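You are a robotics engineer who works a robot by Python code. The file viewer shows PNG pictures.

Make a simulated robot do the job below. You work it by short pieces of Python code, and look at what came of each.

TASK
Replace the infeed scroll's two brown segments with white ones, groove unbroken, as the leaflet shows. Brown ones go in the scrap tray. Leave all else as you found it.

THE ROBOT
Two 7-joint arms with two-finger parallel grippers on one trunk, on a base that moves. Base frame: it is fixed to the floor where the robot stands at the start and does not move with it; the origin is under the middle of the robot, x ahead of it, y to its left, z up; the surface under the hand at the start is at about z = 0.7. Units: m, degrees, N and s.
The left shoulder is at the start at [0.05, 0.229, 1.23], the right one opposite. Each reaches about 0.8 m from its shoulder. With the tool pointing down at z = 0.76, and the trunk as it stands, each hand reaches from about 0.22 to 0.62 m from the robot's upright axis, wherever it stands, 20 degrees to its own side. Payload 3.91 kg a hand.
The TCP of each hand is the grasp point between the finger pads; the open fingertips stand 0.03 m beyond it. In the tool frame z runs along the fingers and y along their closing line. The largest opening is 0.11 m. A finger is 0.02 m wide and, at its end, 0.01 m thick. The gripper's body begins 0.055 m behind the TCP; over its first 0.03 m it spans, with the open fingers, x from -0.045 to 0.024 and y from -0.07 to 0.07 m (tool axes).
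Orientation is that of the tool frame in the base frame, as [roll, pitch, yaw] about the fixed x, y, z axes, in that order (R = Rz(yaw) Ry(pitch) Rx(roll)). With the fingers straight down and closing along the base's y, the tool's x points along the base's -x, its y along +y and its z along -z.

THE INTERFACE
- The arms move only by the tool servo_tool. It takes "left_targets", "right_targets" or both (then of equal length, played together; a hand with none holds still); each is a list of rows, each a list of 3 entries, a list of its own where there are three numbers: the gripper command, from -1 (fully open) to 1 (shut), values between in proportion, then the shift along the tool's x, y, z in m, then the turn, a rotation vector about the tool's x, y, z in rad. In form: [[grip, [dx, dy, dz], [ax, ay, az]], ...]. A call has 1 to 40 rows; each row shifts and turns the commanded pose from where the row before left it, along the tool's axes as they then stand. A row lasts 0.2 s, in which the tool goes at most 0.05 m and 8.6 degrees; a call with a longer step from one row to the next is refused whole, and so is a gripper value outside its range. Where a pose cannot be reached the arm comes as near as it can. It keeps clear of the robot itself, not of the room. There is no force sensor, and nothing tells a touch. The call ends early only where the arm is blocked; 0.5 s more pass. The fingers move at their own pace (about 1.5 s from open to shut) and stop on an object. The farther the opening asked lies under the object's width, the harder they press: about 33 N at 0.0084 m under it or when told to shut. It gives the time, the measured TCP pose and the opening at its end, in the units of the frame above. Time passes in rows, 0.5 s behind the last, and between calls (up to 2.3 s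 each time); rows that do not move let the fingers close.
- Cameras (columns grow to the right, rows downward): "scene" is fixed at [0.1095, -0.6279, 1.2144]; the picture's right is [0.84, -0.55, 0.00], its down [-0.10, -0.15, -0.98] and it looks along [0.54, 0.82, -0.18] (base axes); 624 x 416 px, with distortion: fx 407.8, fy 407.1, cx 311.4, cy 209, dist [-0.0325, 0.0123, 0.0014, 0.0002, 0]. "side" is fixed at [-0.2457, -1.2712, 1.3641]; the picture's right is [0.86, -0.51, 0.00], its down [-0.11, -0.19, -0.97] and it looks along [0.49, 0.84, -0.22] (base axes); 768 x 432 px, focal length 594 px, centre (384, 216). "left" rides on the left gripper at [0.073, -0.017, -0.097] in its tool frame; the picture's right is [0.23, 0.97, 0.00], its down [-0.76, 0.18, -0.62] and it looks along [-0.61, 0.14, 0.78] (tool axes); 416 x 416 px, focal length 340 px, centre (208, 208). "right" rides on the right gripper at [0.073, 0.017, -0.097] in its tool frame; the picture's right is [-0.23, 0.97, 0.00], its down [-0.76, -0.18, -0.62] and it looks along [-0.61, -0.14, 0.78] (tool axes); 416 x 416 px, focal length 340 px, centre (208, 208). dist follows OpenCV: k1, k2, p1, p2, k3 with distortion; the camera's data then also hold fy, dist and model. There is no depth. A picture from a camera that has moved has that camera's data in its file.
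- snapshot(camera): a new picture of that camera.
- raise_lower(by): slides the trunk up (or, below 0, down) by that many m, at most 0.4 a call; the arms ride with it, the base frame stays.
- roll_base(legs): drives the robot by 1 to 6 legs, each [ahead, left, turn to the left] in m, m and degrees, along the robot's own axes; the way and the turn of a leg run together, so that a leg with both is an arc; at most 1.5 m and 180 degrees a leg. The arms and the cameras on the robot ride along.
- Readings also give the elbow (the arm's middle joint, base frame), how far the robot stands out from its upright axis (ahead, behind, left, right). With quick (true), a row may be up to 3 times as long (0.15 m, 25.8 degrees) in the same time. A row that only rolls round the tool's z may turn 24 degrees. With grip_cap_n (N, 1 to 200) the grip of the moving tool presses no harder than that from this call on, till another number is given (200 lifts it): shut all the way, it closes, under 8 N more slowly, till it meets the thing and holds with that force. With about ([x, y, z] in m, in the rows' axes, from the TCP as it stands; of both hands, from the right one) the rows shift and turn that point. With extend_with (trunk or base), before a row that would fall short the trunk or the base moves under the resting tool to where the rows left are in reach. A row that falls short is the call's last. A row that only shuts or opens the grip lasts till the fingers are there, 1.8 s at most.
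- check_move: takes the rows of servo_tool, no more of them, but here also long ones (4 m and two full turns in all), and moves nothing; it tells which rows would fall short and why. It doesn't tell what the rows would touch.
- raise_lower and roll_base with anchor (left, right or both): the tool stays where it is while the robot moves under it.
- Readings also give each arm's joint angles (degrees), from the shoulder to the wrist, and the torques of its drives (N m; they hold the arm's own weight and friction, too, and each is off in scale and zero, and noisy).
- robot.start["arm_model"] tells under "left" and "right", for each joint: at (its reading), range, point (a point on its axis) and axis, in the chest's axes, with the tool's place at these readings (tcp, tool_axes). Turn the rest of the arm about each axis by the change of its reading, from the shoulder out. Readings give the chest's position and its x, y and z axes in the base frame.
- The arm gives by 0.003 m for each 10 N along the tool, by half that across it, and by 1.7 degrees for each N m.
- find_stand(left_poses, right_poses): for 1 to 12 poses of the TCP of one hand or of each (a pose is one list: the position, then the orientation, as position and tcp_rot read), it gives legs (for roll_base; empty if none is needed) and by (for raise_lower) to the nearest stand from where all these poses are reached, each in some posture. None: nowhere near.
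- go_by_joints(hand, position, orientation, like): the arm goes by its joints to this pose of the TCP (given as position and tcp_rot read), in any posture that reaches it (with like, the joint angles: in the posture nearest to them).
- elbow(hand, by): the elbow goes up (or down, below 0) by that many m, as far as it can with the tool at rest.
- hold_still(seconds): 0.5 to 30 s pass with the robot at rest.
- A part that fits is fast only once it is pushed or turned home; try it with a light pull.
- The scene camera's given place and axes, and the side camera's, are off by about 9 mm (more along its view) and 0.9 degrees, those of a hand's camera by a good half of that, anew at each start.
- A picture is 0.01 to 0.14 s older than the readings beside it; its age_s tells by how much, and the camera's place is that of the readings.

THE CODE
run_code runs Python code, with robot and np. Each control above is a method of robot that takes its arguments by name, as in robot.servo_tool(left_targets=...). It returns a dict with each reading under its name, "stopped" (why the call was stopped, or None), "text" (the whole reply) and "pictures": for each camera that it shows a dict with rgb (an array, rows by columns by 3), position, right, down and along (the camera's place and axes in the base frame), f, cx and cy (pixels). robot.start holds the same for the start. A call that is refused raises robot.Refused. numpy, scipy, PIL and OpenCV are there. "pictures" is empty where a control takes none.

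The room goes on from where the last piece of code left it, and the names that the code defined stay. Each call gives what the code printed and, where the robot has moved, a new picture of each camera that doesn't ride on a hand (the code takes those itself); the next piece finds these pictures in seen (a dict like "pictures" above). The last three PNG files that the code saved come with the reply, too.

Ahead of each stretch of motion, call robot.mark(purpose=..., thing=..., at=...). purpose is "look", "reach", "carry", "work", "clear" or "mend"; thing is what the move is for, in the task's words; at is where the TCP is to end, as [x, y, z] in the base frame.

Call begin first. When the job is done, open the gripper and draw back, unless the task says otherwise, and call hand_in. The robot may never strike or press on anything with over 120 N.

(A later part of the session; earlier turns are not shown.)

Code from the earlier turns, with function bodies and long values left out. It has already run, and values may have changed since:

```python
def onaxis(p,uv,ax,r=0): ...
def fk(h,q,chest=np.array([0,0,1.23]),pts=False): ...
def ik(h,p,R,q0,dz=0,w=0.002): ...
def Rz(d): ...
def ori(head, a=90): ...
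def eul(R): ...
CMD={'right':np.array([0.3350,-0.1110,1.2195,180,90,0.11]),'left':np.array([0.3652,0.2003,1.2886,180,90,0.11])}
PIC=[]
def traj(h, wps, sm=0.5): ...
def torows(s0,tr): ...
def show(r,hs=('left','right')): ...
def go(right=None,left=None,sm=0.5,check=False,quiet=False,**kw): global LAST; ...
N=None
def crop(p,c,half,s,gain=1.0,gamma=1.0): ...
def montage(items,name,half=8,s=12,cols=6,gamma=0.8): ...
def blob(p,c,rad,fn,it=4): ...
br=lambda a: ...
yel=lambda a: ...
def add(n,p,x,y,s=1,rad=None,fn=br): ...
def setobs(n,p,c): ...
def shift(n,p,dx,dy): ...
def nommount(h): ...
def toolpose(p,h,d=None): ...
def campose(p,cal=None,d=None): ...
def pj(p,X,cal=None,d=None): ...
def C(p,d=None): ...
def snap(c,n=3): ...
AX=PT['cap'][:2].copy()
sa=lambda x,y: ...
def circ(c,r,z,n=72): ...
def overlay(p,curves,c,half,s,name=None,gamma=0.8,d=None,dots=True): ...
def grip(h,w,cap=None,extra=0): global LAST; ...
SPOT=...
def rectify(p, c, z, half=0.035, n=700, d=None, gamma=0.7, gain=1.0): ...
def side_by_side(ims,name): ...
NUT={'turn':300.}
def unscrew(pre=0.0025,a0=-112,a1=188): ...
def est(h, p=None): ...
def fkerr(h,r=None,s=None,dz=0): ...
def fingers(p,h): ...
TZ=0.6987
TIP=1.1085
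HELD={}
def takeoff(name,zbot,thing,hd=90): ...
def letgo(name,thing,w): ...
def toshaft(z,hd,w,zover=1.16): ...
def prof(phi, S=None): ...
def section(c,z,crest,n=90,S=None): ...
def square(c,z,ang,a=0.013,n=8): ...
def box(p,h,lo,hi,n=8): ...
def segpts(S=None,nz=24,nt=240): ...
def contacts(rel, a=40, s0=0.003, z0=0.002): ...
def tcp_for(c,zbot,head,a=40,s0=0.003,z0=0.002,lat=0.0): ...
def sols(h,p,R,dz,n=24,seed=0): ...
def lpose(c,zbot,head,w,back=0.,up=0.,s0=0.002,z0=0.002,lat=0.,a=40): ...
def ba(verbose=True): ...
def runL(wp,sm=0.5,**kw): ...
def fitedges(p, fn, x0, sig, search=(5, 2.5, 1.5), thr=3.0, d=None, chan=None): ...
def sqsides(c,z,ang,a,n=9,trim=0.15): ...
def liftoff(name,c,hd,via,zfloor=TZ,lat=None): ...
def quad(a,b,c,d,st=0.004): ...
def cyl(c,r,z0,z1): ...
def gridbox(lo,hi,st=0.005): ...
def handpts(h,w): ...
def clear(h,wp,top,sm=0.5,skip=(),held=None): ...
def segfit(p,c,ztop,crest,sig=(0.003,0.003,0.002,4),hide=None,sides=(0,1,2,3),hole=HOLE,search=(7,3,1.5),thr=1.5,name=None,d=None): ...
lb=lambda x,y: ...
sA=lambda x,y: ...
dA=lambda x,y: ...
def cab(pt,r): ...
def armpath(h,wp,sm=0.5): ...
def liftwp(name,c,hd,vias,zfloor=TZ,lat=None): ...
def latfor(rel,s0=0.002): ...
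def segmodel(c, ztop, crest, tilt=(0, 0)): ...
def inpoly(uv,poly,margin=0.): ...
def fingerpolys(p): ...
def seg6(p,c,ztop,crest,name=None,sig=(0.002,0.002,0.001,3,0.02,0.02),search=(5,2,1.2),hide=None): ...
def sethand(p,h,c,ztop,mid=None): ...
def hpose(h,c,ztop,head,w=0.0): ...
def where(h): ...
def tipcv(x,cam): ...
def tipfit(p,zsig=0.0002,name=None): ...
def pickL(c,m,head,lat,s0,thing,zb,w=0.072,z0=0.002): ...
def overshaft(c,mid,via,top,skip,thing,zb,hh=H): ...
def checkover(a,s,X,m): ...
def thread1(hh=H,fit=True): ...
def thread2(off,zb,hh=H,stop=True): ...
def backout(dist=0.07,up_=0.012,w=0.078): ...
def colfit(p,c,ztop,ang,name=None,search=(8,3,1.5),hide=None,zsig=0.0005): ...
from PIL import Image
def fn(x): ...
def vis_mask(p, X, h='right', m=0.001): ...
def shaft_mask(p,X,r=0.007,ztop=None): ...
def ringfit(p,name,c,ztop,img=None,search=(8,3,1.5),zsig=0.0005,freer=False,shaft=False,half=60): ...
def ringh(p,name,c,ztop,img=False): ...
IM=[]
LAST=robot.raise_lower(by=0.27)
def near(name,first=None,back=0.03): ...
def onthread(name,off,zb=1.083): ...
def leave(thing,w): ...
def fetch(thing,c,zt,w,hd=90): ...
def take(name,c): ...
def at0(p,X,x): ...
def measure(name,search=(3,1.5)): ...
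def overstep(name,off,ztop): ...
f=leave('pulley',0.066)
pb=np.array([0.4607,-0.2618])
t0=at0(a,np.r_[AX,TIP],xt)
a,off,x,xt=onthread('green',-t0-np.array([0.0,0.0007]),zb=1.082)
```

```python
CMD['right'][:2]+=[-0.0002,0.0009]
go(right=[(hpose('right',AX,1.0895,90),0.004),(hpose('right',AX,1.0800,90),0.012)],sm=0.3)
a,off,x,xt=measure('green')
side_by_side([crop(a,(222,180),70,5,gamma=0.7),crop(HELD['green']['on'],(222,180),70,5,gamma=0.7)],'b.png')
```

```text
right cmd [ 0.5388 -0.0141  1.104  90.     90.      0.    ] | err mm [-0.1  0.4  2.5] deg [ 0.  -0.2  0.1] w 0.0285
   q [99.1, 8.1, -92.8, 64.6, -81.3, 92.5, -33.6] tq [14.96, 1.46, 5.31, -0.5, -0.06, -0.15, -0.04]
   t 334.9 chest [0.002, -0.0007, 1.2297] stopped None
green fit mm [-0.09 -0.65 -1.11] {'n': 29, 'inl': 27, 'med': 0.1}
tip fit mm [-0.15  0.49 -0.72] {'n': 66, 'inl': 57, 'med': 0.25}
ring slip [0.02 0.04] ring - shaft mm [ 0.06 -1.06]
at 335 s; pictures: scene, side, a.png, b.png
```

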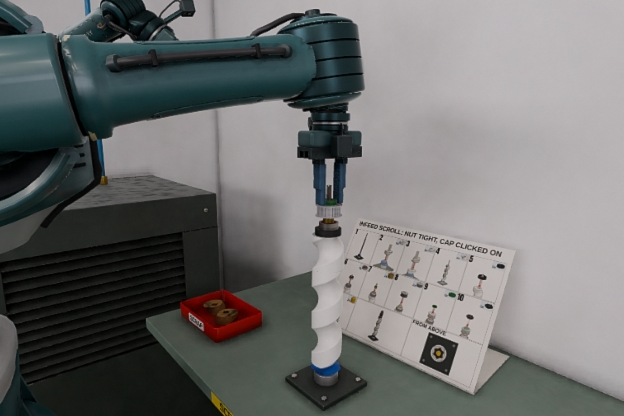

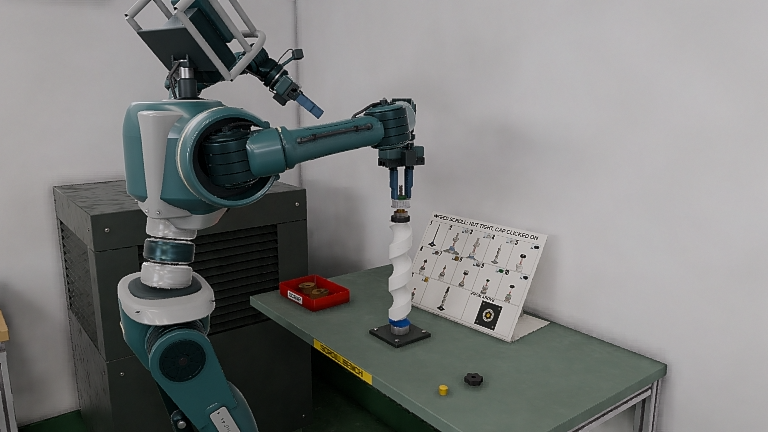

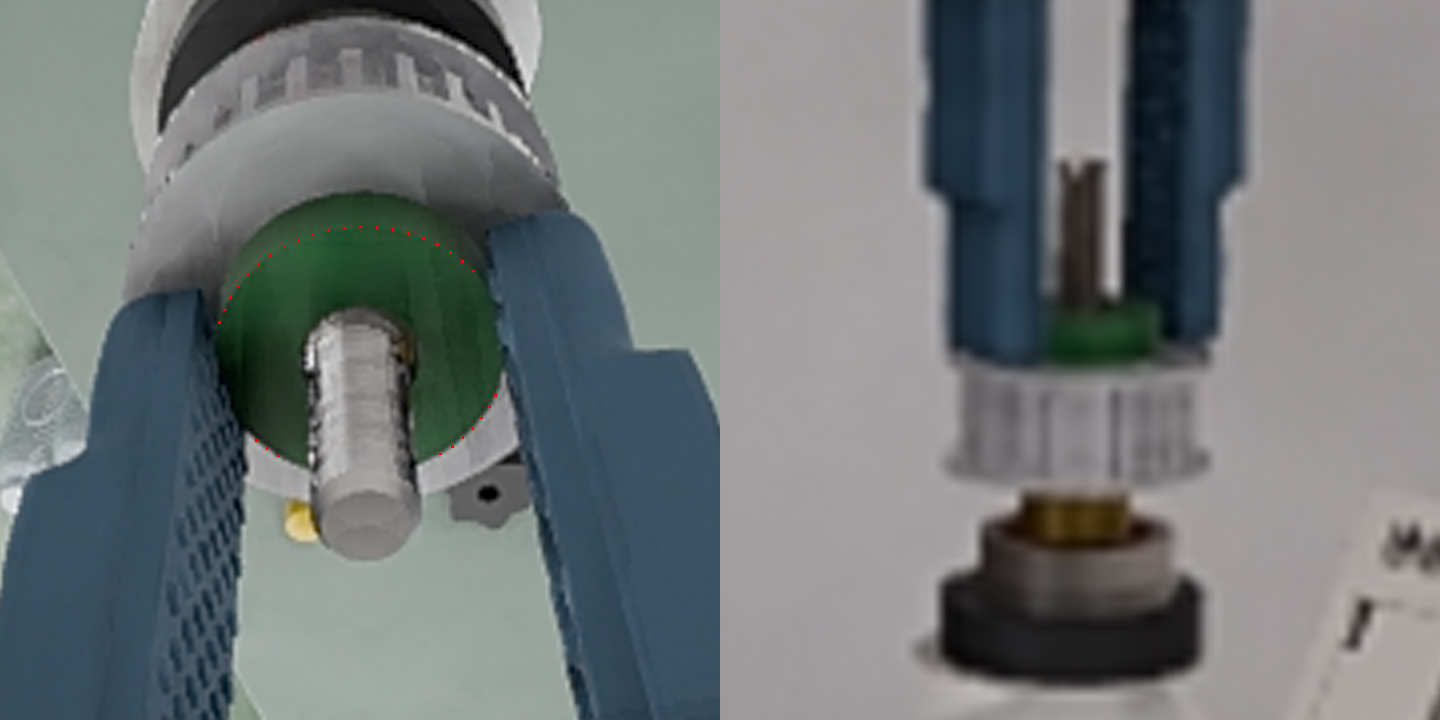

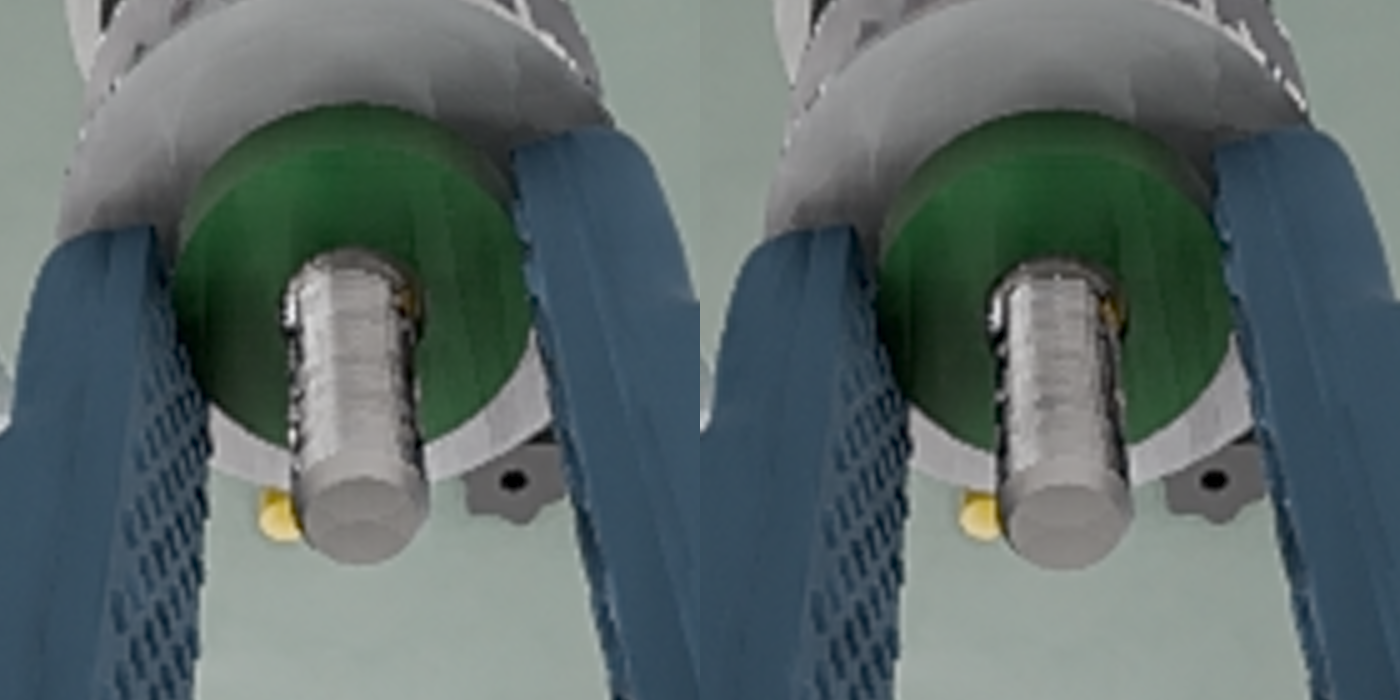

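```python
for p in PIC[:60]:
    if p['cam']=='right':
        c=p['cmd']['right']; rd=p['read']; print(p['id'],np.round(c,4),np.round((np.array(rd['right_position'])-c[:3])*1e3,1),rd['right_grip_width'],rd['right_joint angles'][-1],rd['right_joint torques'][-1])
print(NUT)
```

```text
0 [  0.335   -0.111    1.2195 180.      90.       0.11  ] [-0.2  0.4  0.4] 0.1098 -100.5 -0.05
4 [  0.47   -0.045   1.205 160.     90.      0.11 ] [ 0.2  0.4 -0.3] 0.1098 -97.1 -0.01
7 [  0.545  -0.008   1.18  100.     90.      0.06 ] [-0.8  0.1 -0.3] 0.0594 -50.9 -0.01
10 [ 0.5388 -0.0132  1.1305 90.     90.      0.036 ] [-0.6  0.2  0.9] 0.0364 -38.0 -0.01
12 [ 0.5388 -0.0132  1.1305 90.     90.      0.    ] [-0.8  0.1  0.9] 0.0171 -37.9 -0.03
13 [ 0.5388 -0.0132  1.165  90.     90.      0.    ] [-0.9 -0.6  0.1] 0.017 -39.4 -0.02
15 [  0.46   -0.32    0.738 -10.     90.      0.   ] [-0.8 -0.7  1.1] 0.017 44.3 0.02
17 [  0.46   -0.32    0.732 -10.     90.      0.   ] [-1.5 -0.7  1.2] 0.017 43.8 -0.02
18 [  0.46   -0.32    0.732 -10.     90.      0.04 ] [-1.6 -0.6  1. ] 0.0398 44.3 -0.04
19 [   0.5388   -0.0132    1.165  -112.       90.        0.058 ] [-0.5 -0.1  0.4] 0.0576 162.9 -0.07
21 [   0.5388   -0.0132    1.1155 -112.       90.        0.    ] [-0.8  0.2  0.3] 0.04 164.8 0.03
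23 [  0.5388  -0.0132   1.116  -52.      90.       0.    ] [-0.5  0.2  0.1] 0.04 105.7 -0.08
25 [  0.5388  -0.0132   1.1175 188.      90.       0.    ] [-1.1 -0.4 -0.9] 0.04 -131.7 -0.08
27 [   0.5388   -0.0132    1.1168 -112.       90.        0.    ] [-0.5 -0.2 -0.1] 0.0398 165.1 -0.01
28 [  0.5388  -0.0132   1.1205 188.      90.       0.    ] [-1.3 -0.1 -2.3] 0.0398 -131.9 -0.11
30 [   0.5388   -0.0132    1.118  -112.       90.        0.    ] [-1.  -0.3 -0.3] 0.0398 165.3 -0.02
31 [  0.5388  -0.0132   1.1217 188.      90.       0.    ] [-1.4 -0.3 -1.8] 0.0398 -132.1 -0.09
33 [   0.5388   -0.0132    1.1192 -112.       90.        0.    ] [-1.7 -0.5  0.9] 0.0396 164.9 -0.04
34 [  0.5388  -0.0132   1.123  188.      90.       0.    ] [-0.2  1.1 -1.9] 0.0396 -132.1 -0.1
36 [   0.5388   -0.0132    1.1205 -112.       90.        0.    ] [-0.1  1.5  1.3] 0.0399 165.3 -0.04
37 [  0.5388  -0.0132   1.1242 188.      90.       0.    ] [-1.3 -0.5  2.8] 0.0399 -131.9 -0.02
39 [  0.5388  -0.0132   1.16   188.      90.       0.    ] [-0.2  0.1  1.5] 0.0399 -133.1 -0.02
41 [ 0.545  -0.32    0.7325 90.     90.      0.    ] [-0.7  0.9  0.8] 0.0399 -77.4 -0.03
43 [ 0.545  -0.32    0.7325 90.     90.      0.056 ] [-0.7  0.9  0.7] 0.0556 -77.5 -0.03
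44 [ 0.5388 -0.0132  1.1045 90.     90.      0.048 ] [0.5 0.  0.3] 0.0485 -33.7 0.02
46 [ 0.5388 -0.0132  1.1045 90.     90.      0.    ] [-0.6 -0.2  1.4] 0.0288 -33.7 -0.07
47 [ 0.46   -0.26    0.7302 90.     90.      0.    ] [ 0.4 -2.   1.5] 0.0288 -47.5 -0.07
48 [ 0.46   -0.26    0.7302 90.     90.      0.046 ] [ 0.3 -1.9  1.5] 0.0457 -47.5 -0.06
49 [ 0.5388 -0.0132  1.0815 90.     90.      0.07  ] [-0.6 -1.6  0.7] 0.0699 -33.5 -0.09
51 [ 0.5388 -0.0132  1.0815 90.     90.      0.    ] [-1.  -1.8  0.7] 0.049 -33.2 -0.03
52 [ 0.545  -0.255   0.7297 90.     90.      0.    ] [ 0.5 -0.6  0.6] 0.049 -69.0 0.0
53 [ 0.545  -0.255   0.7297 90.     90.      0.066 ] [ 0.5 -0.7  1.1] 0.0659 -69.0 -0.04
54 [ 0.5388 -0.0132  1.0705 90.     90.      0.04  ] [ 0.7 -1.1  1.5] 0.0405 -33.1 0.01
56 [ 0.5388 -0.0132  1.0705 90.     90.      0.    ] [ 0.3 -1.2  1.5] 0.0197 -33.1 -0.05
57 [ 0.46   -0.2     0.7302 90.     90.      0.    ] [ 0.8 -0.6  1.8] 0.0197 -39.5 -0.01
58 [ 0.46   -0.2     0.7302 90.     90.      0.038 ] [-1.  -2.4  1.4] 0.0376 -39.4 -0.02
59 [ 0.538  -0.0126  1.0605 90.     90.      0.054 ] [ 0.5 -1.6  3. ] 0.0536 -32.9 0.0
{'turn': 1500.0}
at 335 s; pictures: none, as the robot has not moved
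```

```python
def grid(ims,n,name):
    w,h=ims[0].size; im=Image.new('RGB',(w*n,h*((len(ims)+n-1)//n)))
    for i,q in enumerate(ims): im.paste(q,(w*(i%n),h*(i//n)))
    im.save(name)
grid([crop(PIC[i],(222,180),70,3,gamma=0.6) for i in(19,21,34,36,37,39,41,43)],4,'a.png')
grid([crop(PIC[i],(222,180),70,3,gamma=0.6) for i in(10,12,13,15,17,18)],3,'b.png')
```

```text
at 335 s; pictures: a.png, b.png
```

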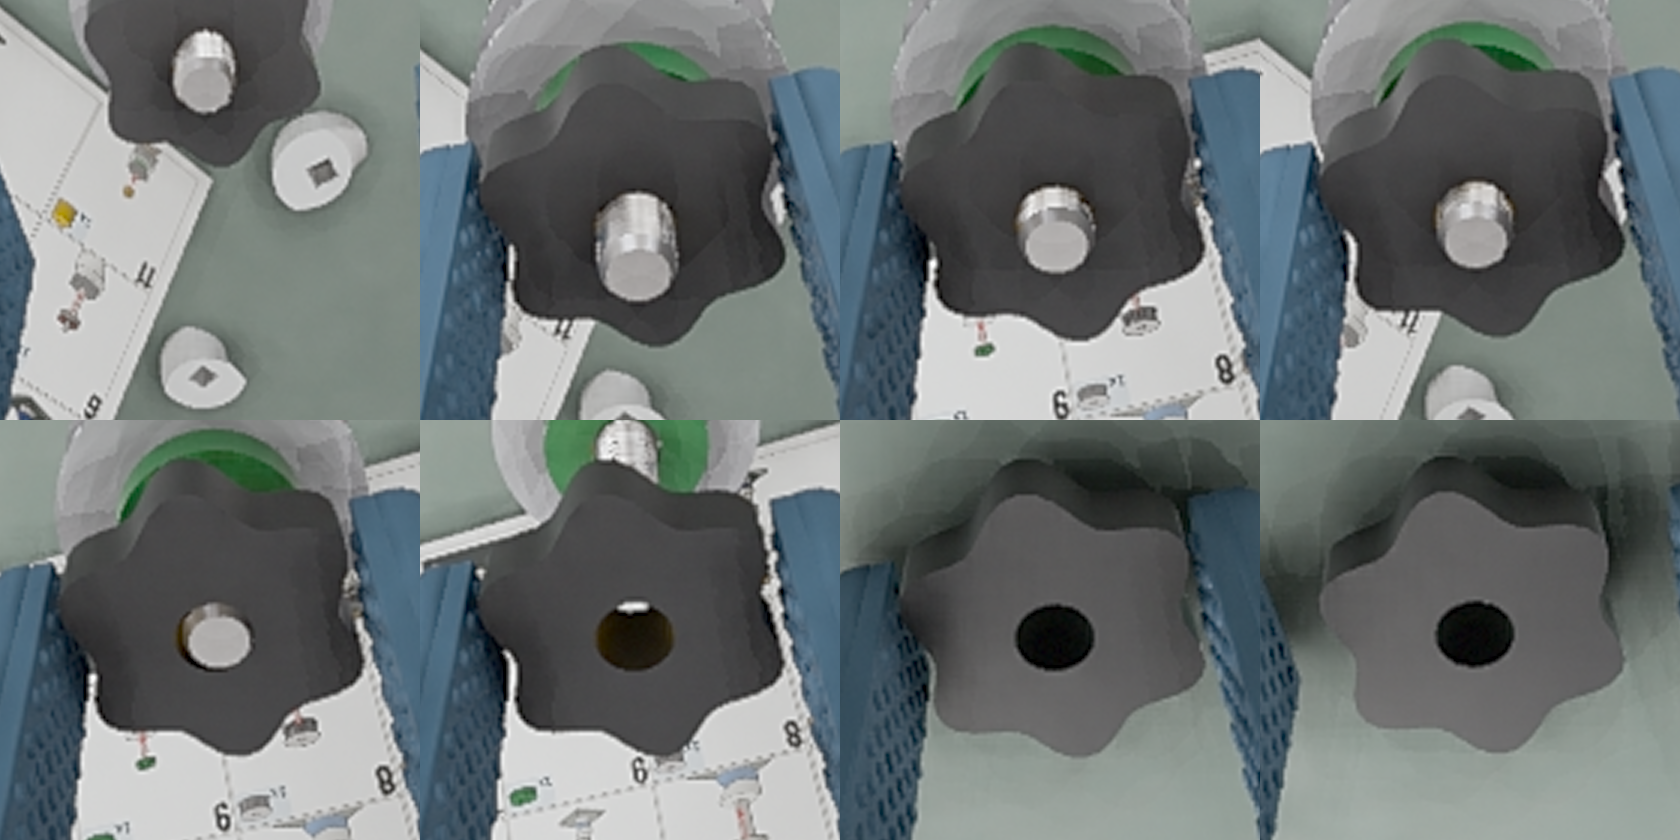

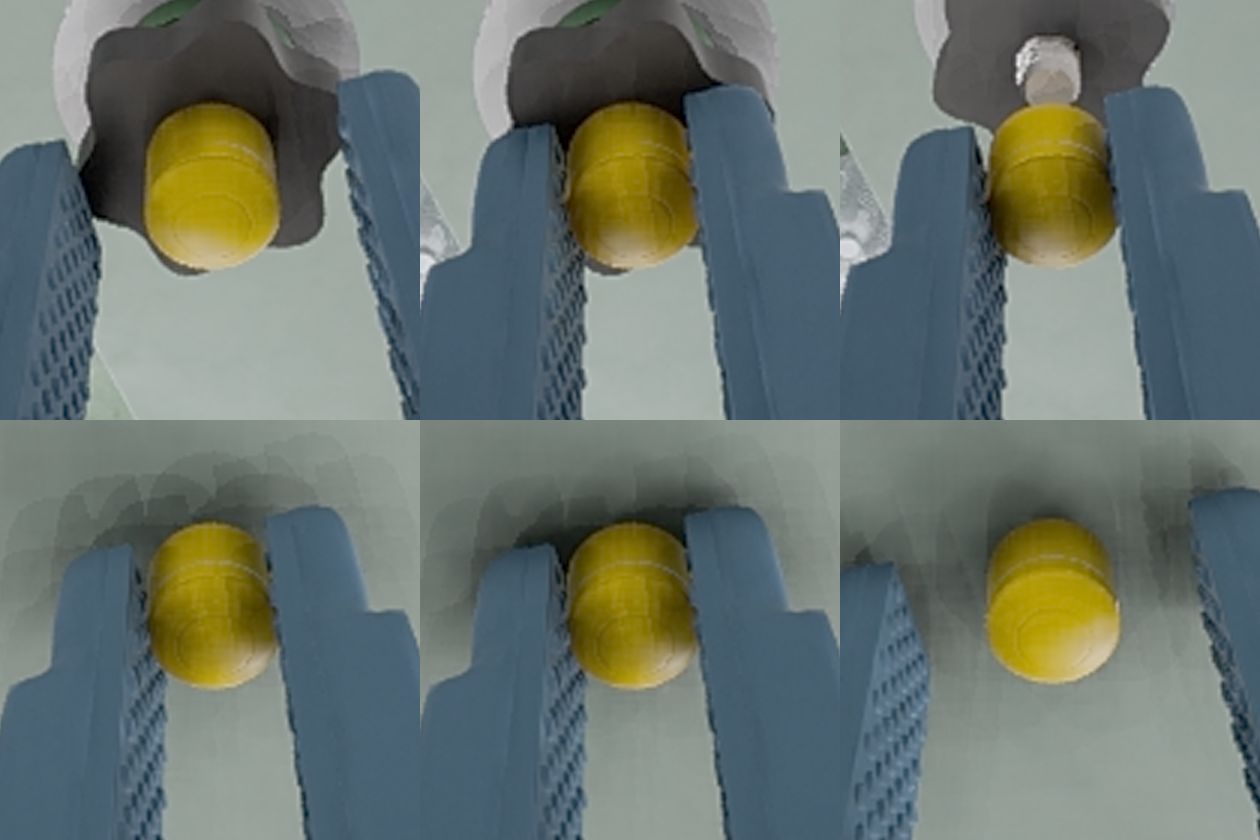

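```python
SP=np.array([0.0201,0.0024,0.0])
def star(c,z,ang,sp=None,n=144):
    sp=SP if sp is None else sp; th=np.linspace(0,2*np.pi,n,endpoint=False); r=sp[0]+sp[1]*np.cos(6*th)+sp[2]*np.cos(12*th); th=th+np.radians(ang)
    return np.c_[c[0]+r*np.cos(th),c[1]+r*np.sin(th),np.full(n,z)]
def nutfit(p,c,ztop,ang,img=True,search=(6,3,1.5),zsig=0.001,shape=False,bore=True):
    c=np.array(c,float)
    def cv(x):
        o=[star(c+x[:2],ztop+x[2],ang+x[3],SP+x[4:7] if shape else None)]
        if bore: o.append(circ(c+x[:2],0.0054+(x[7] if shape else 0),ztop+x[2],41)[:-1])
        return o
    n=8 if shape else 4; M=[vis_mask(p,q) for q in cv(np.zeros(n))]
    x,info=fitedges(p,lambda x:[(q,True,m) for q,m in zip(cv(x),M)],np.zeros(n),[0.003,0.003,zsig,5]+[0.001]*(n-4),search=search,thr=1.5)
    print('nut fit mm',np.round(x[:3]*1e3,2),'yaw',round(x[3],2),np.round(x[4:]*1e3,2),info)
    if img: IM.append(overlay(p,[q[m] for q,m in zip(cv(x),M) if m.any()],pj(p,[*c,ztop])[0],80,4.5,None,gamma=0.6))
    return x
IM.clear()
x=nutfit(PIC[43],SPOT['nut'],0.7145,90,shape=True,zsig=0.00001); SP=SP+x[4:7]; print(SP)
x=nutfit(PIC[43],SPOT['nut'],0.7145,90); PN=np.array(SPOT['nut'])+x[:2]+[-0.0007,0.0009]; print(PN)
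x=nutfit(PIC[21],AX,1.098,-112,bore=False); tipfit(PIC[21],zsig=0.001)
for i,z,hd in((25,1.099,188),(28,1.100,188),(31,1.102,188),(34,1.103,188),(36,1.103,-112),(37,1.107,188)):
    x=nutfit(PIC[i],AX,z,hd,bore=False,img=False); xt=tipfit(PIC[i],zsig=0.001); print(i,'top',round(z+x[2],4),'below tip',round(TIP+xt[2]-z-x[2],4))
side_by_side(IM[1:],'a.png')
```

```text
nut fit mm [ 0.19  0.37 -0.  ] yaw 0.92 [-1.35 -0.24  0.02 -0.25] {'n': 183, 'inl': 177, 'med': 0.08}
[0.0188 0.0022 0.    ]
nut fit mm [ 0.18  0.33 -0.09] yaw 0.92 [] {'n': 183, 'inl': 163, 'med': 0.12}
[ 0.5445 -0.3188]
nut fit mm [-0.06  0.17  1.64] yaw -0.57 [] {'n': 144, 'inl': 133, 'med': 0.11}
tip fit mm [-0.39 -0.3   2.5 ] {'n': 63, 'inl': 57, 'med': 0.17}
nut fit mm [0.1  0.15 2.54] yaw -0.59 [] {'n': 119, 'inl': 108, 'med': 0.16}
tip fit mm [-0.89  0.15  3.8 ] {'n': 65, 'inl': 58, 'med': 0.15}
25 top 1.1015 below tip 0.0108
nut fit mm [-9.23  0.85 14.38] yaw 2.4 [] {'n': 105, 'inl': 52, 'med': 0.61}
tip fit mm [ 0.   -0.68  1.47] {'n': 53, 'inl': 25, 'med': 0.61}
28 top 1.1144 below tip -0.0044
nut fit mm [0.08 0.17 3.43] yaw -0.01 [] {'n': 127, 'inl': 115, 'med': 0.17}
tip fit mm [ 0.59 -0.94 -0.2 ] {'n': 50, 'inl': 23, 'med': 0.84}
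31 top 1.1054 below tip 0.0029
nut fit mm [0.19 0.17 2.92] yaw 0.55 [] {'n': 130, 'inl': 119, 'med': 0.14}
tip fit mm [-0.2   0.16  3.63] {'n': 66, 'inl': 61, 'med': 0.1}
34 top 1.1059 below tip 0.0062
nut fit mm [-0.19 -0.08 -0.09] yaw 0.9 [] {'n': 140, 'inl': 133, 'med': 0.14}
tip fit mm [-0.32 -0.39  0.53] {'n': 65, 'inl': 61, 'med': 0.11}
36 top 1.1029 below tip 0.0061
nut fit mm [-0.13  0.1  -0.51] yaw 1.03 [] {'n': 126, 'inl': 116, 'med': 0.13}
tip fit mm [-0.72  0.64  0.11] {'n': 63, 'inl': 62, 'med': 0.1}
37 top 1.1065 below tip 0.0021
at 335 s; pictures: a.png
```

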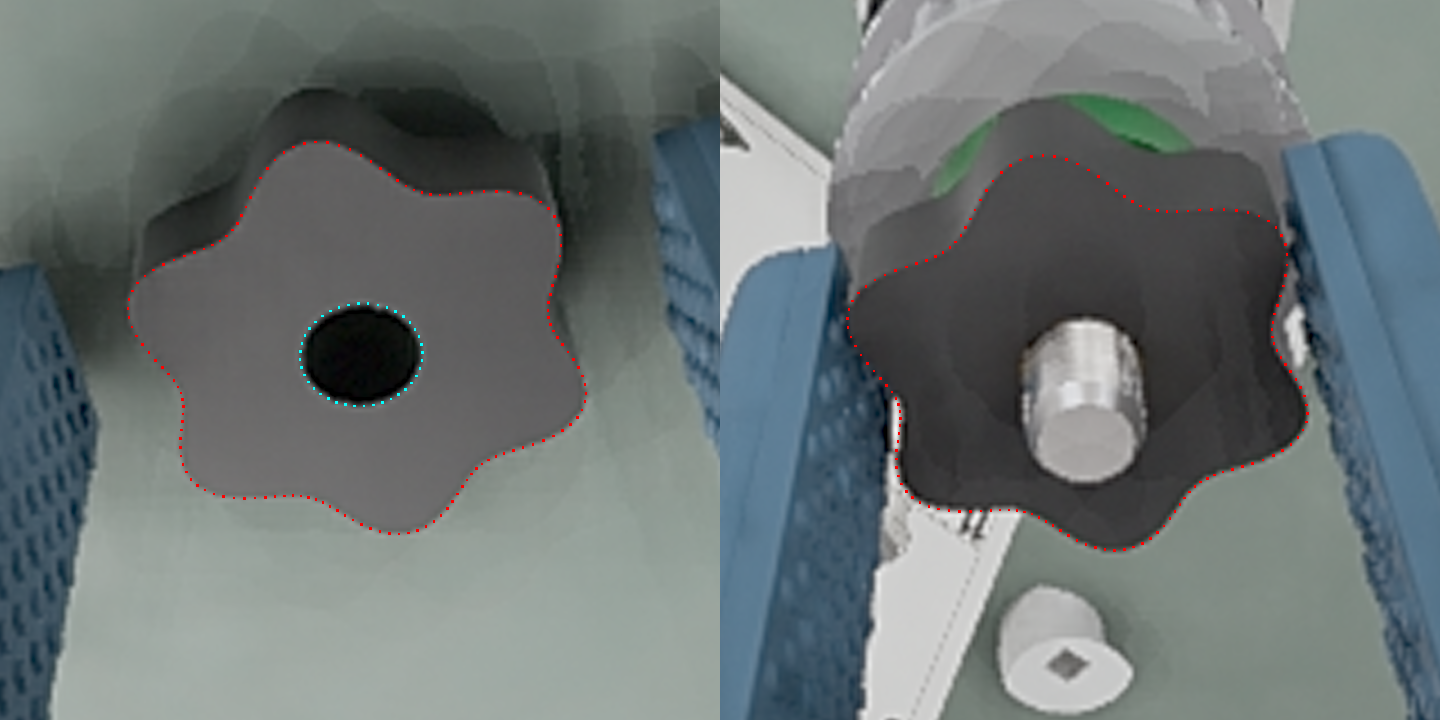

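```python
f=leave('green washer',0.046); IM.clear(); ringfit(f,'green',AX,1.081,img='',zsig=0.001,half=90,shaft=True)
pb=np.array([0.5448,-0.3192])
a=fetch('star nut',pb,0.7322,0.056)
x=nutfit(a,pb,0.7145,91)
side_by_side(IM,'a.png')
```

```text
right cmd [ 0.5388 -0.0141  1.104  90.     90.      0.046 ] | err mm [-0.8 -0.9  0.9] deg [ 0.1 -0.2  0.1] w 0.0454
   q [99.1, 8.2, -92.8, 64.7, -81.4, 92.4, -33.6] tq [15.11, 0.8, 5.31, -0.67, 0.09, -0.02, -0.03]
   t 335.7 chest [0.002, -0.0007, 1.2297] stopped None
green fit mm [-0.41 -0.27 -1.26] {'n': 48, 'inl': 47, 'med': 0.12}
20 rows; every row is in reach
right cmd [ 0.5448 -0.3192  0.7322 90.     90.      0.056 ] | err mm [0.3 0.6 1.1] deg [-0.   0.2  0.2] w 0.0558
   q [60.5, 26.8, -97.7, 36.9, -89.7, 56.6, -78.3] tq [14.83, 3.0, 2.75, -0.12, -0.05, -0.21, -0.02]
   t 340.2 chest [0.0004, -0.0004, 1.2326] stopped None
nut fit mm [-0.36 -0.62  0.41] yaw 0.02 [] {'n': 182, 'inl': 161, 'med': 0.11}
at 340 s; pictures: scene, side, a.png
```

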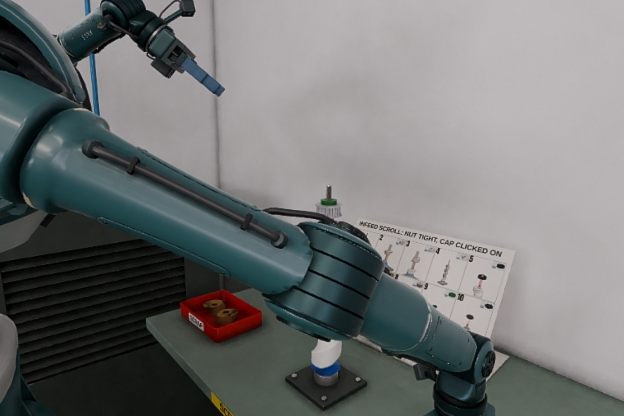

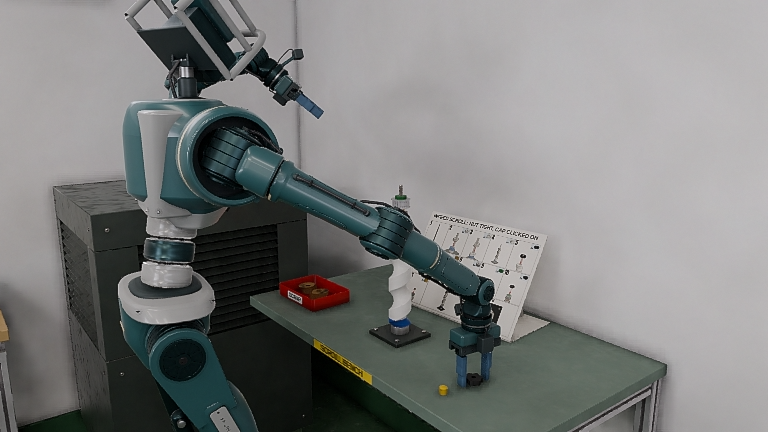

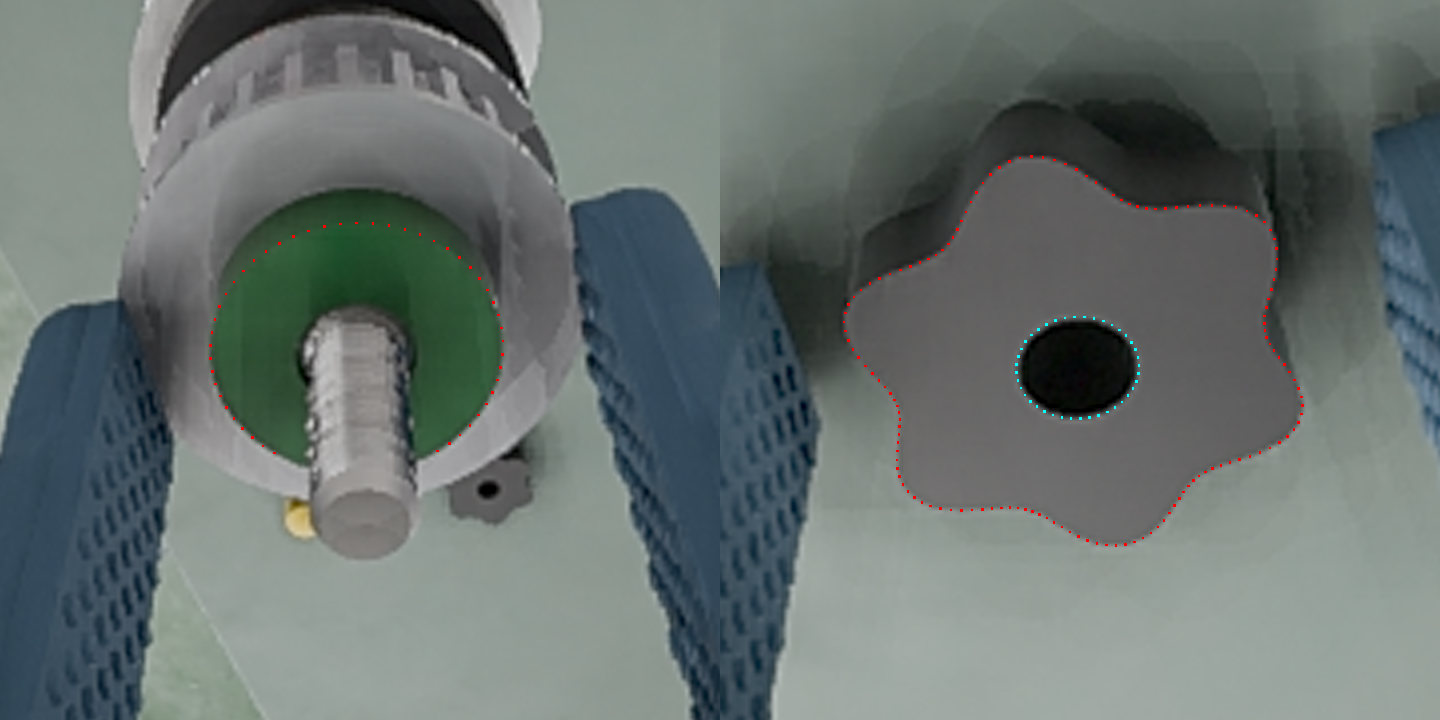

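```python
grip('right',0.0); a=snap('right'); IM.clear()
x=nutfit(a,pb+[0,-0.0006],0.7149,91,bore=False)
sethand(a,'right',pb+[0,-0.0006]+x[:2],0.7149+x[2],91+x[3])
HN=0.0165
robot.mark(purpose='carry',thing='star nut',at=[float(v) for v in hpose('right',AX,1.1035,188)[:3]])
wp=[([N,N,0.79,N,N,N],0.14),(hpose('right',(0.537,-0.135),TIP+HN+0.018,160),0.24,40),(hpose('right',AX+[0,-0.01],TIP+HN+0.018,188),0.17,40),(hpose('right',AX,TIP+HN+0.005,188),0.04)]
rr=go(right=wp,check=True); assert 'every row' in rr['text']
go(right=wp)
a=snap('right'); X,m=where('right'); x=nutfit(a,X[:2],X[2],m,bore=False,search=(3,1.5))
s=snap('scene')
side_by_side([crop(a,(215,140),100,3.6,gamma=0.7),crop(s,(329,195),36,10)],'a.png')
```

```text
right cmd [ 0.5448 -0.3192  0.7322 90.     90.      0.    ] | err mm [0.3 0.4 1.1] deg [-0.   0.2  0.2] w 0.0399
   q [60.5, 26.8, -97.7, 37.0, -89.7, 56.5, -78.3] tq [14.46, 2.61, 3.26, -0.25, 0.07, -0.05, -0.04]
   t 341.2 chest [0.0004, -0.0004, 1.2326] stopped None
nut fit mm [0.17 0.27 0.15] yaw 0.11 [] {'n': 142, 'inl': 132, 'med': 0.09}
in hand {'p': array([-0.0003,  0.0002,  0.0171]), 'rel': np.float64(-1.1070204117328188)}
19 rows; every row is in reach
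right cmd [  0.5385  -0.0135   1.1471 188.      90.       0.    ] | err mm [ 0.2 -0.4  0.8] deg [-0.14  0.28 -0.1 ] w 0.0399
   q [101.8, 6.8, -88.7, 61.2, -80.8, 98.1, -132.7] tq [15.56, 1.21, 5.39, -0.58, 0.04, -0.09, 0.02]
   t 345.4 chest [-0.0002, -0.0008, 1.2289] stopped None
nut fit mm [ 0.4   0.06 -0.71] yaw 0.1 [] {'n': 126, 'inl': 118, 'med': 0.14}
at 345 s; pictures: scene, side, a.png
```

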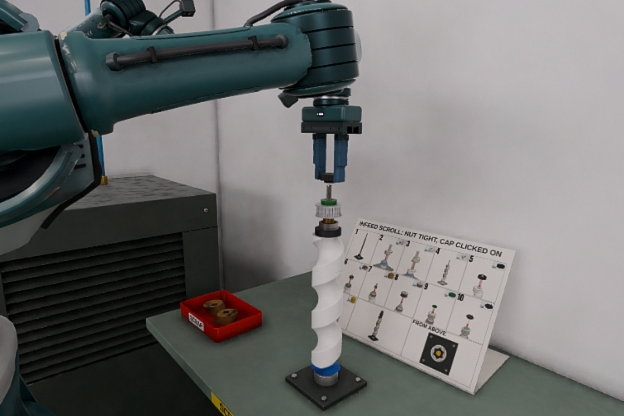

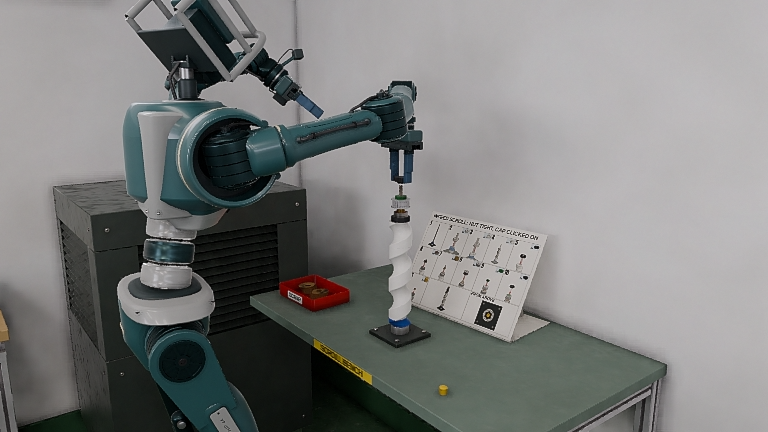

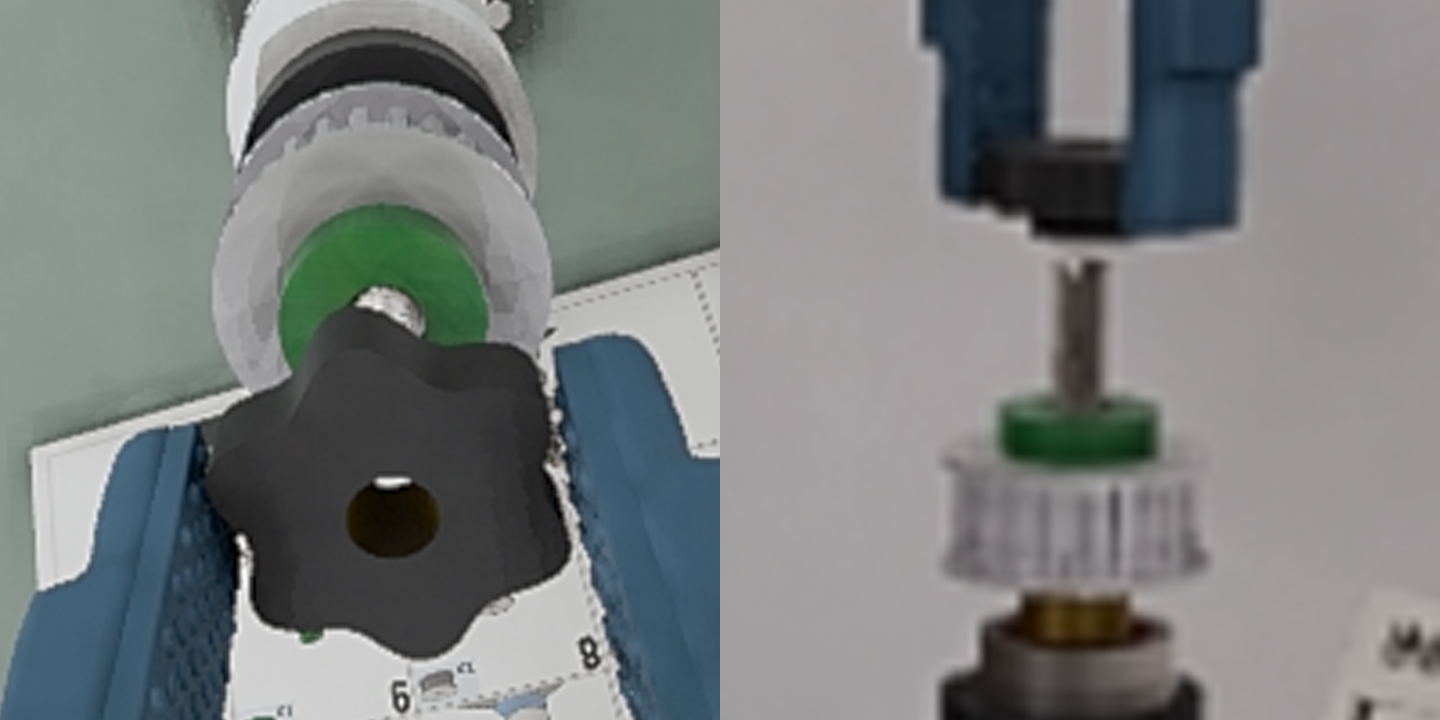

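```python
def underfit(p,X,zs=0.0007,rb=0.023,hb=0.011):
    cam=campose(p)[0]; v=(cam[:2]-AX)/np.linalg.norm(cam[:2]-AX)
    def cv(x): return [circ(AX+x[:2],0.025,1.0725+x[2],91)[:-1],circ(AX+x[:2],0.015,1.0805+x[2],61)[:-1],circ(AX+x[:2],0.015,1.0725+x[2],61)[:-1]]
    M=[]
    for i,q in enumerate(cv(np.zeros(3))):
        ok=vis_mask(p,q)
        for z in np.linspace(X[2]-hb,X[2],5):
            Q=cam+(q-cam)*((z-cam[2])/(q[:,2]-cam[2]))[:,None]; ok&=np.linalg.norm(Q[:,:2]-X[:2],axis=1)>rb
        if i==2: ok&=((q[:,:2]-AX)@v)>0.008
        M.append(ok)
    x,info=fitedges(p,lambda x:[(q,True,m) for q,m in zip(cv(x),M)],np.zeros(3),[0.003,0.003,zs],search=(4,2,1.5),thr=1.5)
    print('under fit',np.round(x*1e3,2),info)
    IM.append(overlay(p,[q[m] for q,m in zip(cv(x),M) if m.any()],pj(p,[*AX,1.075])[0],60,6,None,gamma=0.7)); return x
IM.clear(); xu=underfit(a,X); 
p=PIC[39]; xu2=underfit(p,np.r_[AX,1.16-0.0175])
side_by_side(IM,'a.png')
```

```text
under fit [0.08 0.12 0.64] {'n': 95, 'inl': 77, 'med': 0.27}
under fit [ 0.32  0.32 -0.2 ] {'n': 107, 'inl': 90, 'med': 0.16}
at 345 s; pictures: a.png
```

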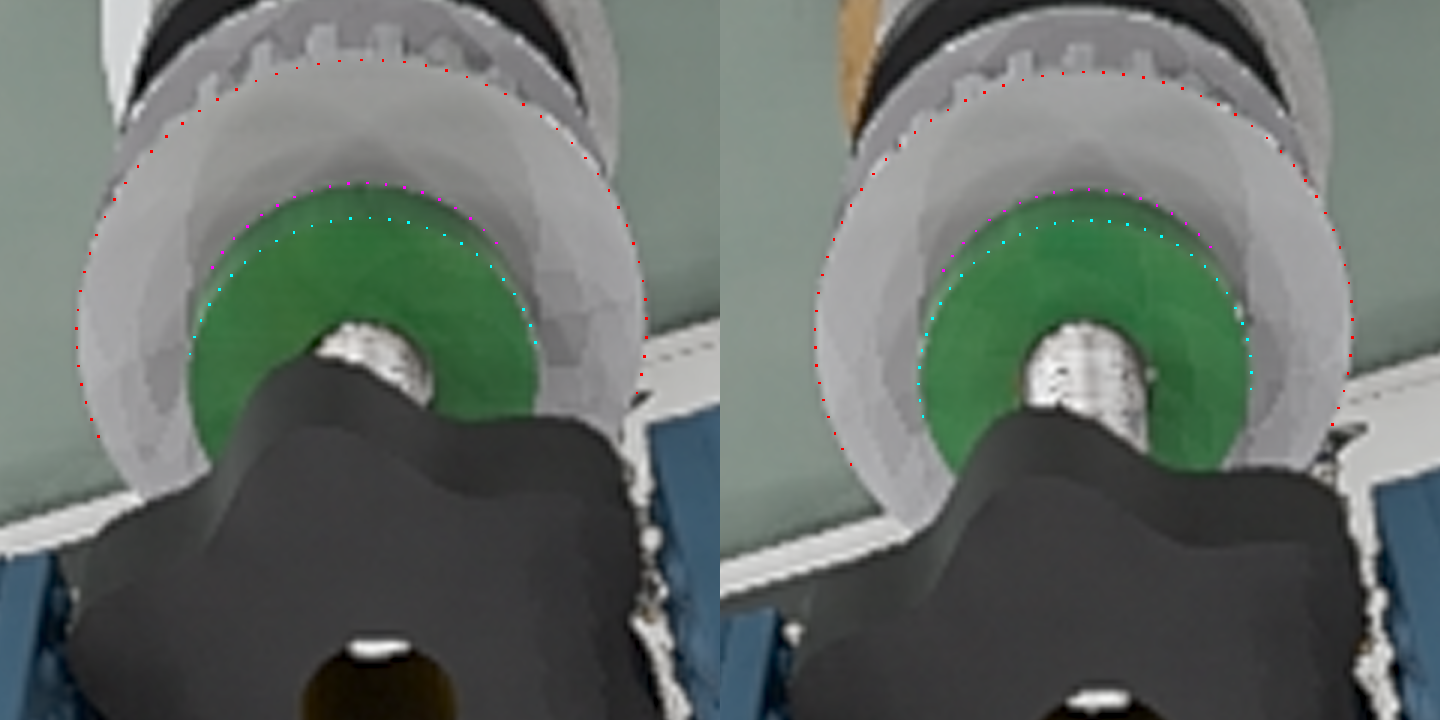

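```python
CMD['right'][:2]+=[0.0001,-0.0001]
go(right=[(hpose('right',AX,1.110,188),0.025),(hpose('right',AX,1.1025,188),0.012)],sm=0.3)
def nutlook(name='a.png'):
    a=snap('right'); X,m=where('right'); IM.clear()
    ez=LAST['right_position'][2]-CMD['right'][2]
    x=nutfit(a,X[:2],X[2],m,bore=False,search=(4,2,1.5))
    global TIP
    t=TIP; TIP=t-np.clip(ez-0.0008,-0.004,0.004); xt=tipfit(a,zsig=0.001); zt=TIP+xt[2]; TIP=t
    print('nut top below tip mm',round((zt-X[2]-x[2])*1e3,2),'nut-shaft',np.round((X[:2]+x[:2]-AX-xt[:2])*1e3,2))
    s=snap('scene'); side_by_side([IM[0],crop(s,(329,198),24,15)],name); return a,x,xt,s
a,x,xt,s=nutlook()
```

```text
right cmd [  0.5385  -0.0135   1.1196 188.      90.       0.    ] | err mm [-1.2 -0.3  4.7] deg [ 0.04  0.41 -0.  ] w 0.0399
   q [99.4, 7.5, -89.6, 63.0, -82.0, 95.8, -132.0] tq [13.76, 2.63, 4.09, -1.84, -0.86, -0.23, -0.06]
   t 347.2 chest [-0.0008, -0.0002, 1.2294] stopped None
nut fit mm [ 0.21  0.04 -0.6 ] yaw 0.08 [] {'n': 125, 'inl': 117, 'med': 0.13}
tip fit mm [ 0.56  0.   -2.06] {'n': 62, 'inl': 51, 'med': 0.27}
nut top below tip mm 0.69 nut-shaft [-0.34  0.04]
at 347 s; pictures: scene, side, a.png
```

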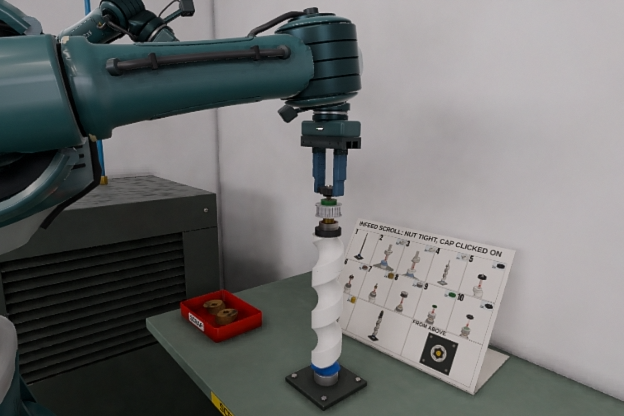

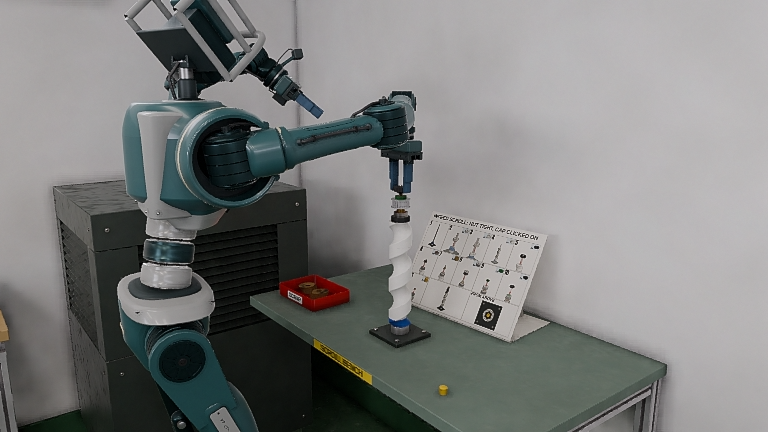

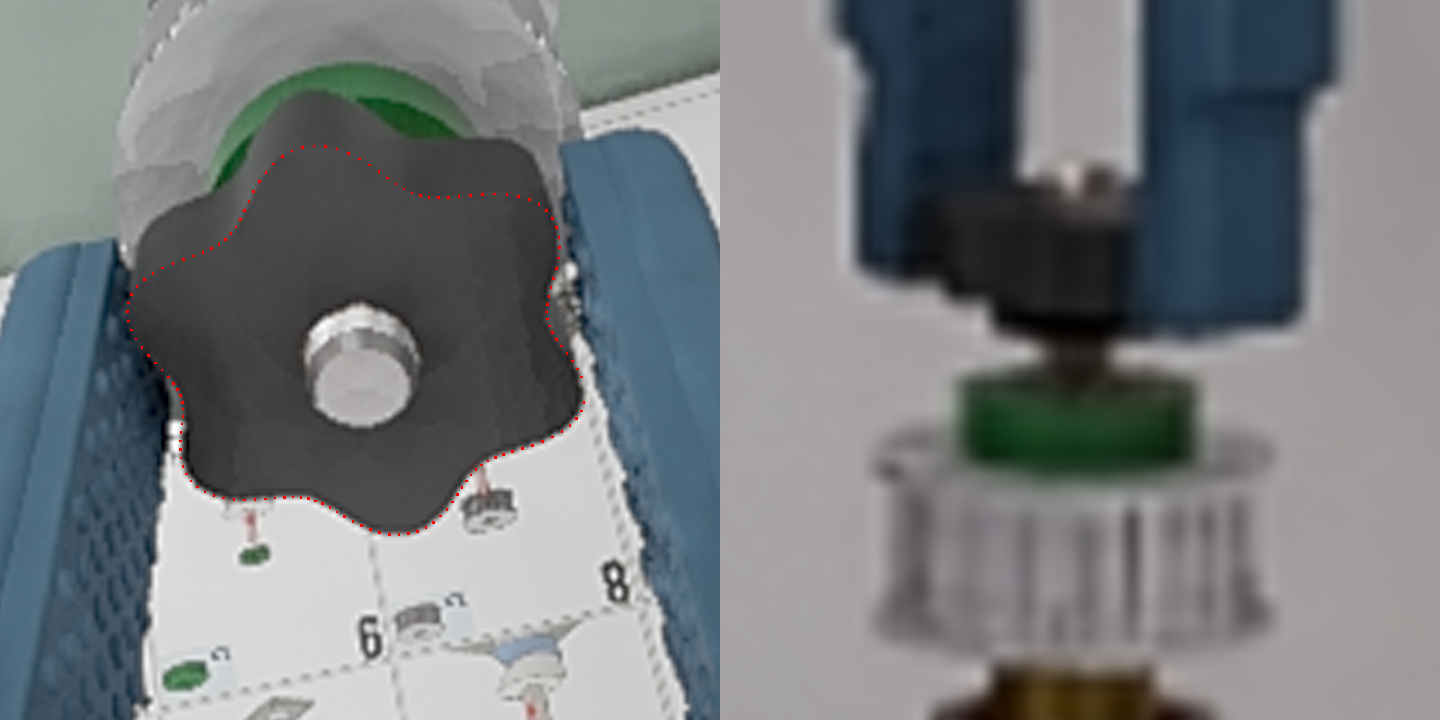

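```python
def protr(a,c,ztop,g):
    cam=campose(a)[0]; best=None
    for g0 in (g-0.001,g,g+0.001):
        fn=lambda x:tipcv(np.r_[np.array(c)-AX+x[:2],ztop+g0+x[2]-TIP],cam)
        x,info=fitedges(a,fn,[0,0,0],[0.00005,0.00005,0.003],search=(3,1.5),thr=1.5)
        if best is None or info['inl']>best[0]: best=(info['inl'],g0+x[2],info)
    return best[1],best[2]
def nutlook(g,name='a.png',ang=None):
    a=snap('right'); X,m=where('right'); IM.clear()
    x=nutfit(a,X[:2],X[2],m if ang is None else ang,bore=False,search=(5,2,1.5))
    pr,info=protr(a,X[:2]+x[:2],X[2]+x[2],g); print('tip stands out mm',round(pr*1e3,2),info)
    s=snap('scene'); side_by_side([IM[0],crop(s,(329,198),24,15)],name); return a,x,pr,s
X,m=where('right'); print('now',protr(a,X[:2]+x[:2],X[2]+x[2],0.0045))
for i,z,hd,g in((21,1.0996,-112,0.011),(25,1.1015,188,0.010),(34,1.1059,188,0.006),(36,1.1029,-112,0.006)):
    xx=nutfit(PIC[i],AX,z,hd,bore=False,img=False); print(i,protr(PIC[i],AX+xx[:2],z+xx[2],g))
robot.mark(purpose='work',thing='star nut',at=[float(AX[0]),float(AX[1]),1.1155])
def stroke(zt0,zt1,a0=188,a1=-112,om=105):
    n=max(1,int(round(abs(a1-a0)/60)))
    go(right=[(hpose('right',AX,zt0+(zt1-zt0)*k/n,a0+(a1-a0)*k/n),0.08,om) for k in range(1,n+1)],sm=0.4)
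stroke(1.1025,1.1025)
a,x,pr,s=nutlook(0.0055)
```

```text
now (np.float64(0.004785802692898727), {'n': 68, 'inl': 61, 'med': 0.13})
nut fit mm [-0.06  0.17  0.04] yaw -0.57 [] {'n': 144, 'inl': 133, 'med': 0.11}
21 (np.float64(0.010644705611954136), {'n': 66, 'inl': 55, 'med': 0.21})
nut fit mm [0.1  0.15 0.03] yaw -0.58 [] {'n': 118, 'inl': 108, 'med': 0.15}
25 (np.float64(0.010851018350806155), {'n': 69, 'inl': 58, 'med': 0.19})
nut fit mm [0.2  0.17 0.01] yaw 0.55 [] {'n': 130, 'inl': 119, 'med': 0.14}
34 (np.float64(0.005712831142940781), {'n': 68, 'inl': 63, 'med': 0.11})
nut fit mm [-0.19 -0.08  0.01] yaw 0.9 [] {'n': 140, 'inl': 133, 'med': 0.14}
36 (np.float64(0.005686550184047605), {'n': 65, 'inl': 54, 'med': 0.1})
right cmd [   0.5389   -0.0136    1.1196 -112.       90.        0.    ] | err mm [-1.7 -0.1  3.4] deg [-0.06  0.13 -0.  ] w 0.0399
   q [109.4, 6.1, -107.7, 63.3, -65.7, 85.7, 165.2] tq [14.85, 2.11, 3.95, -2.24, -0.31, -0.18, 0.06]
   t 351.0 chest [-0.0, 0.0012, 1.2301] stopped None
nut fit mm [ 0.16  0.34 -0.68] yaw 0.11 [] {'n': 134, 'inl': 128, 'med': 0.12}
tip stands out mm 5.91 {'n': 67, 'inl': 60, 'med': 0.15}
at 351 s; pictures: scene, side, a.png
```

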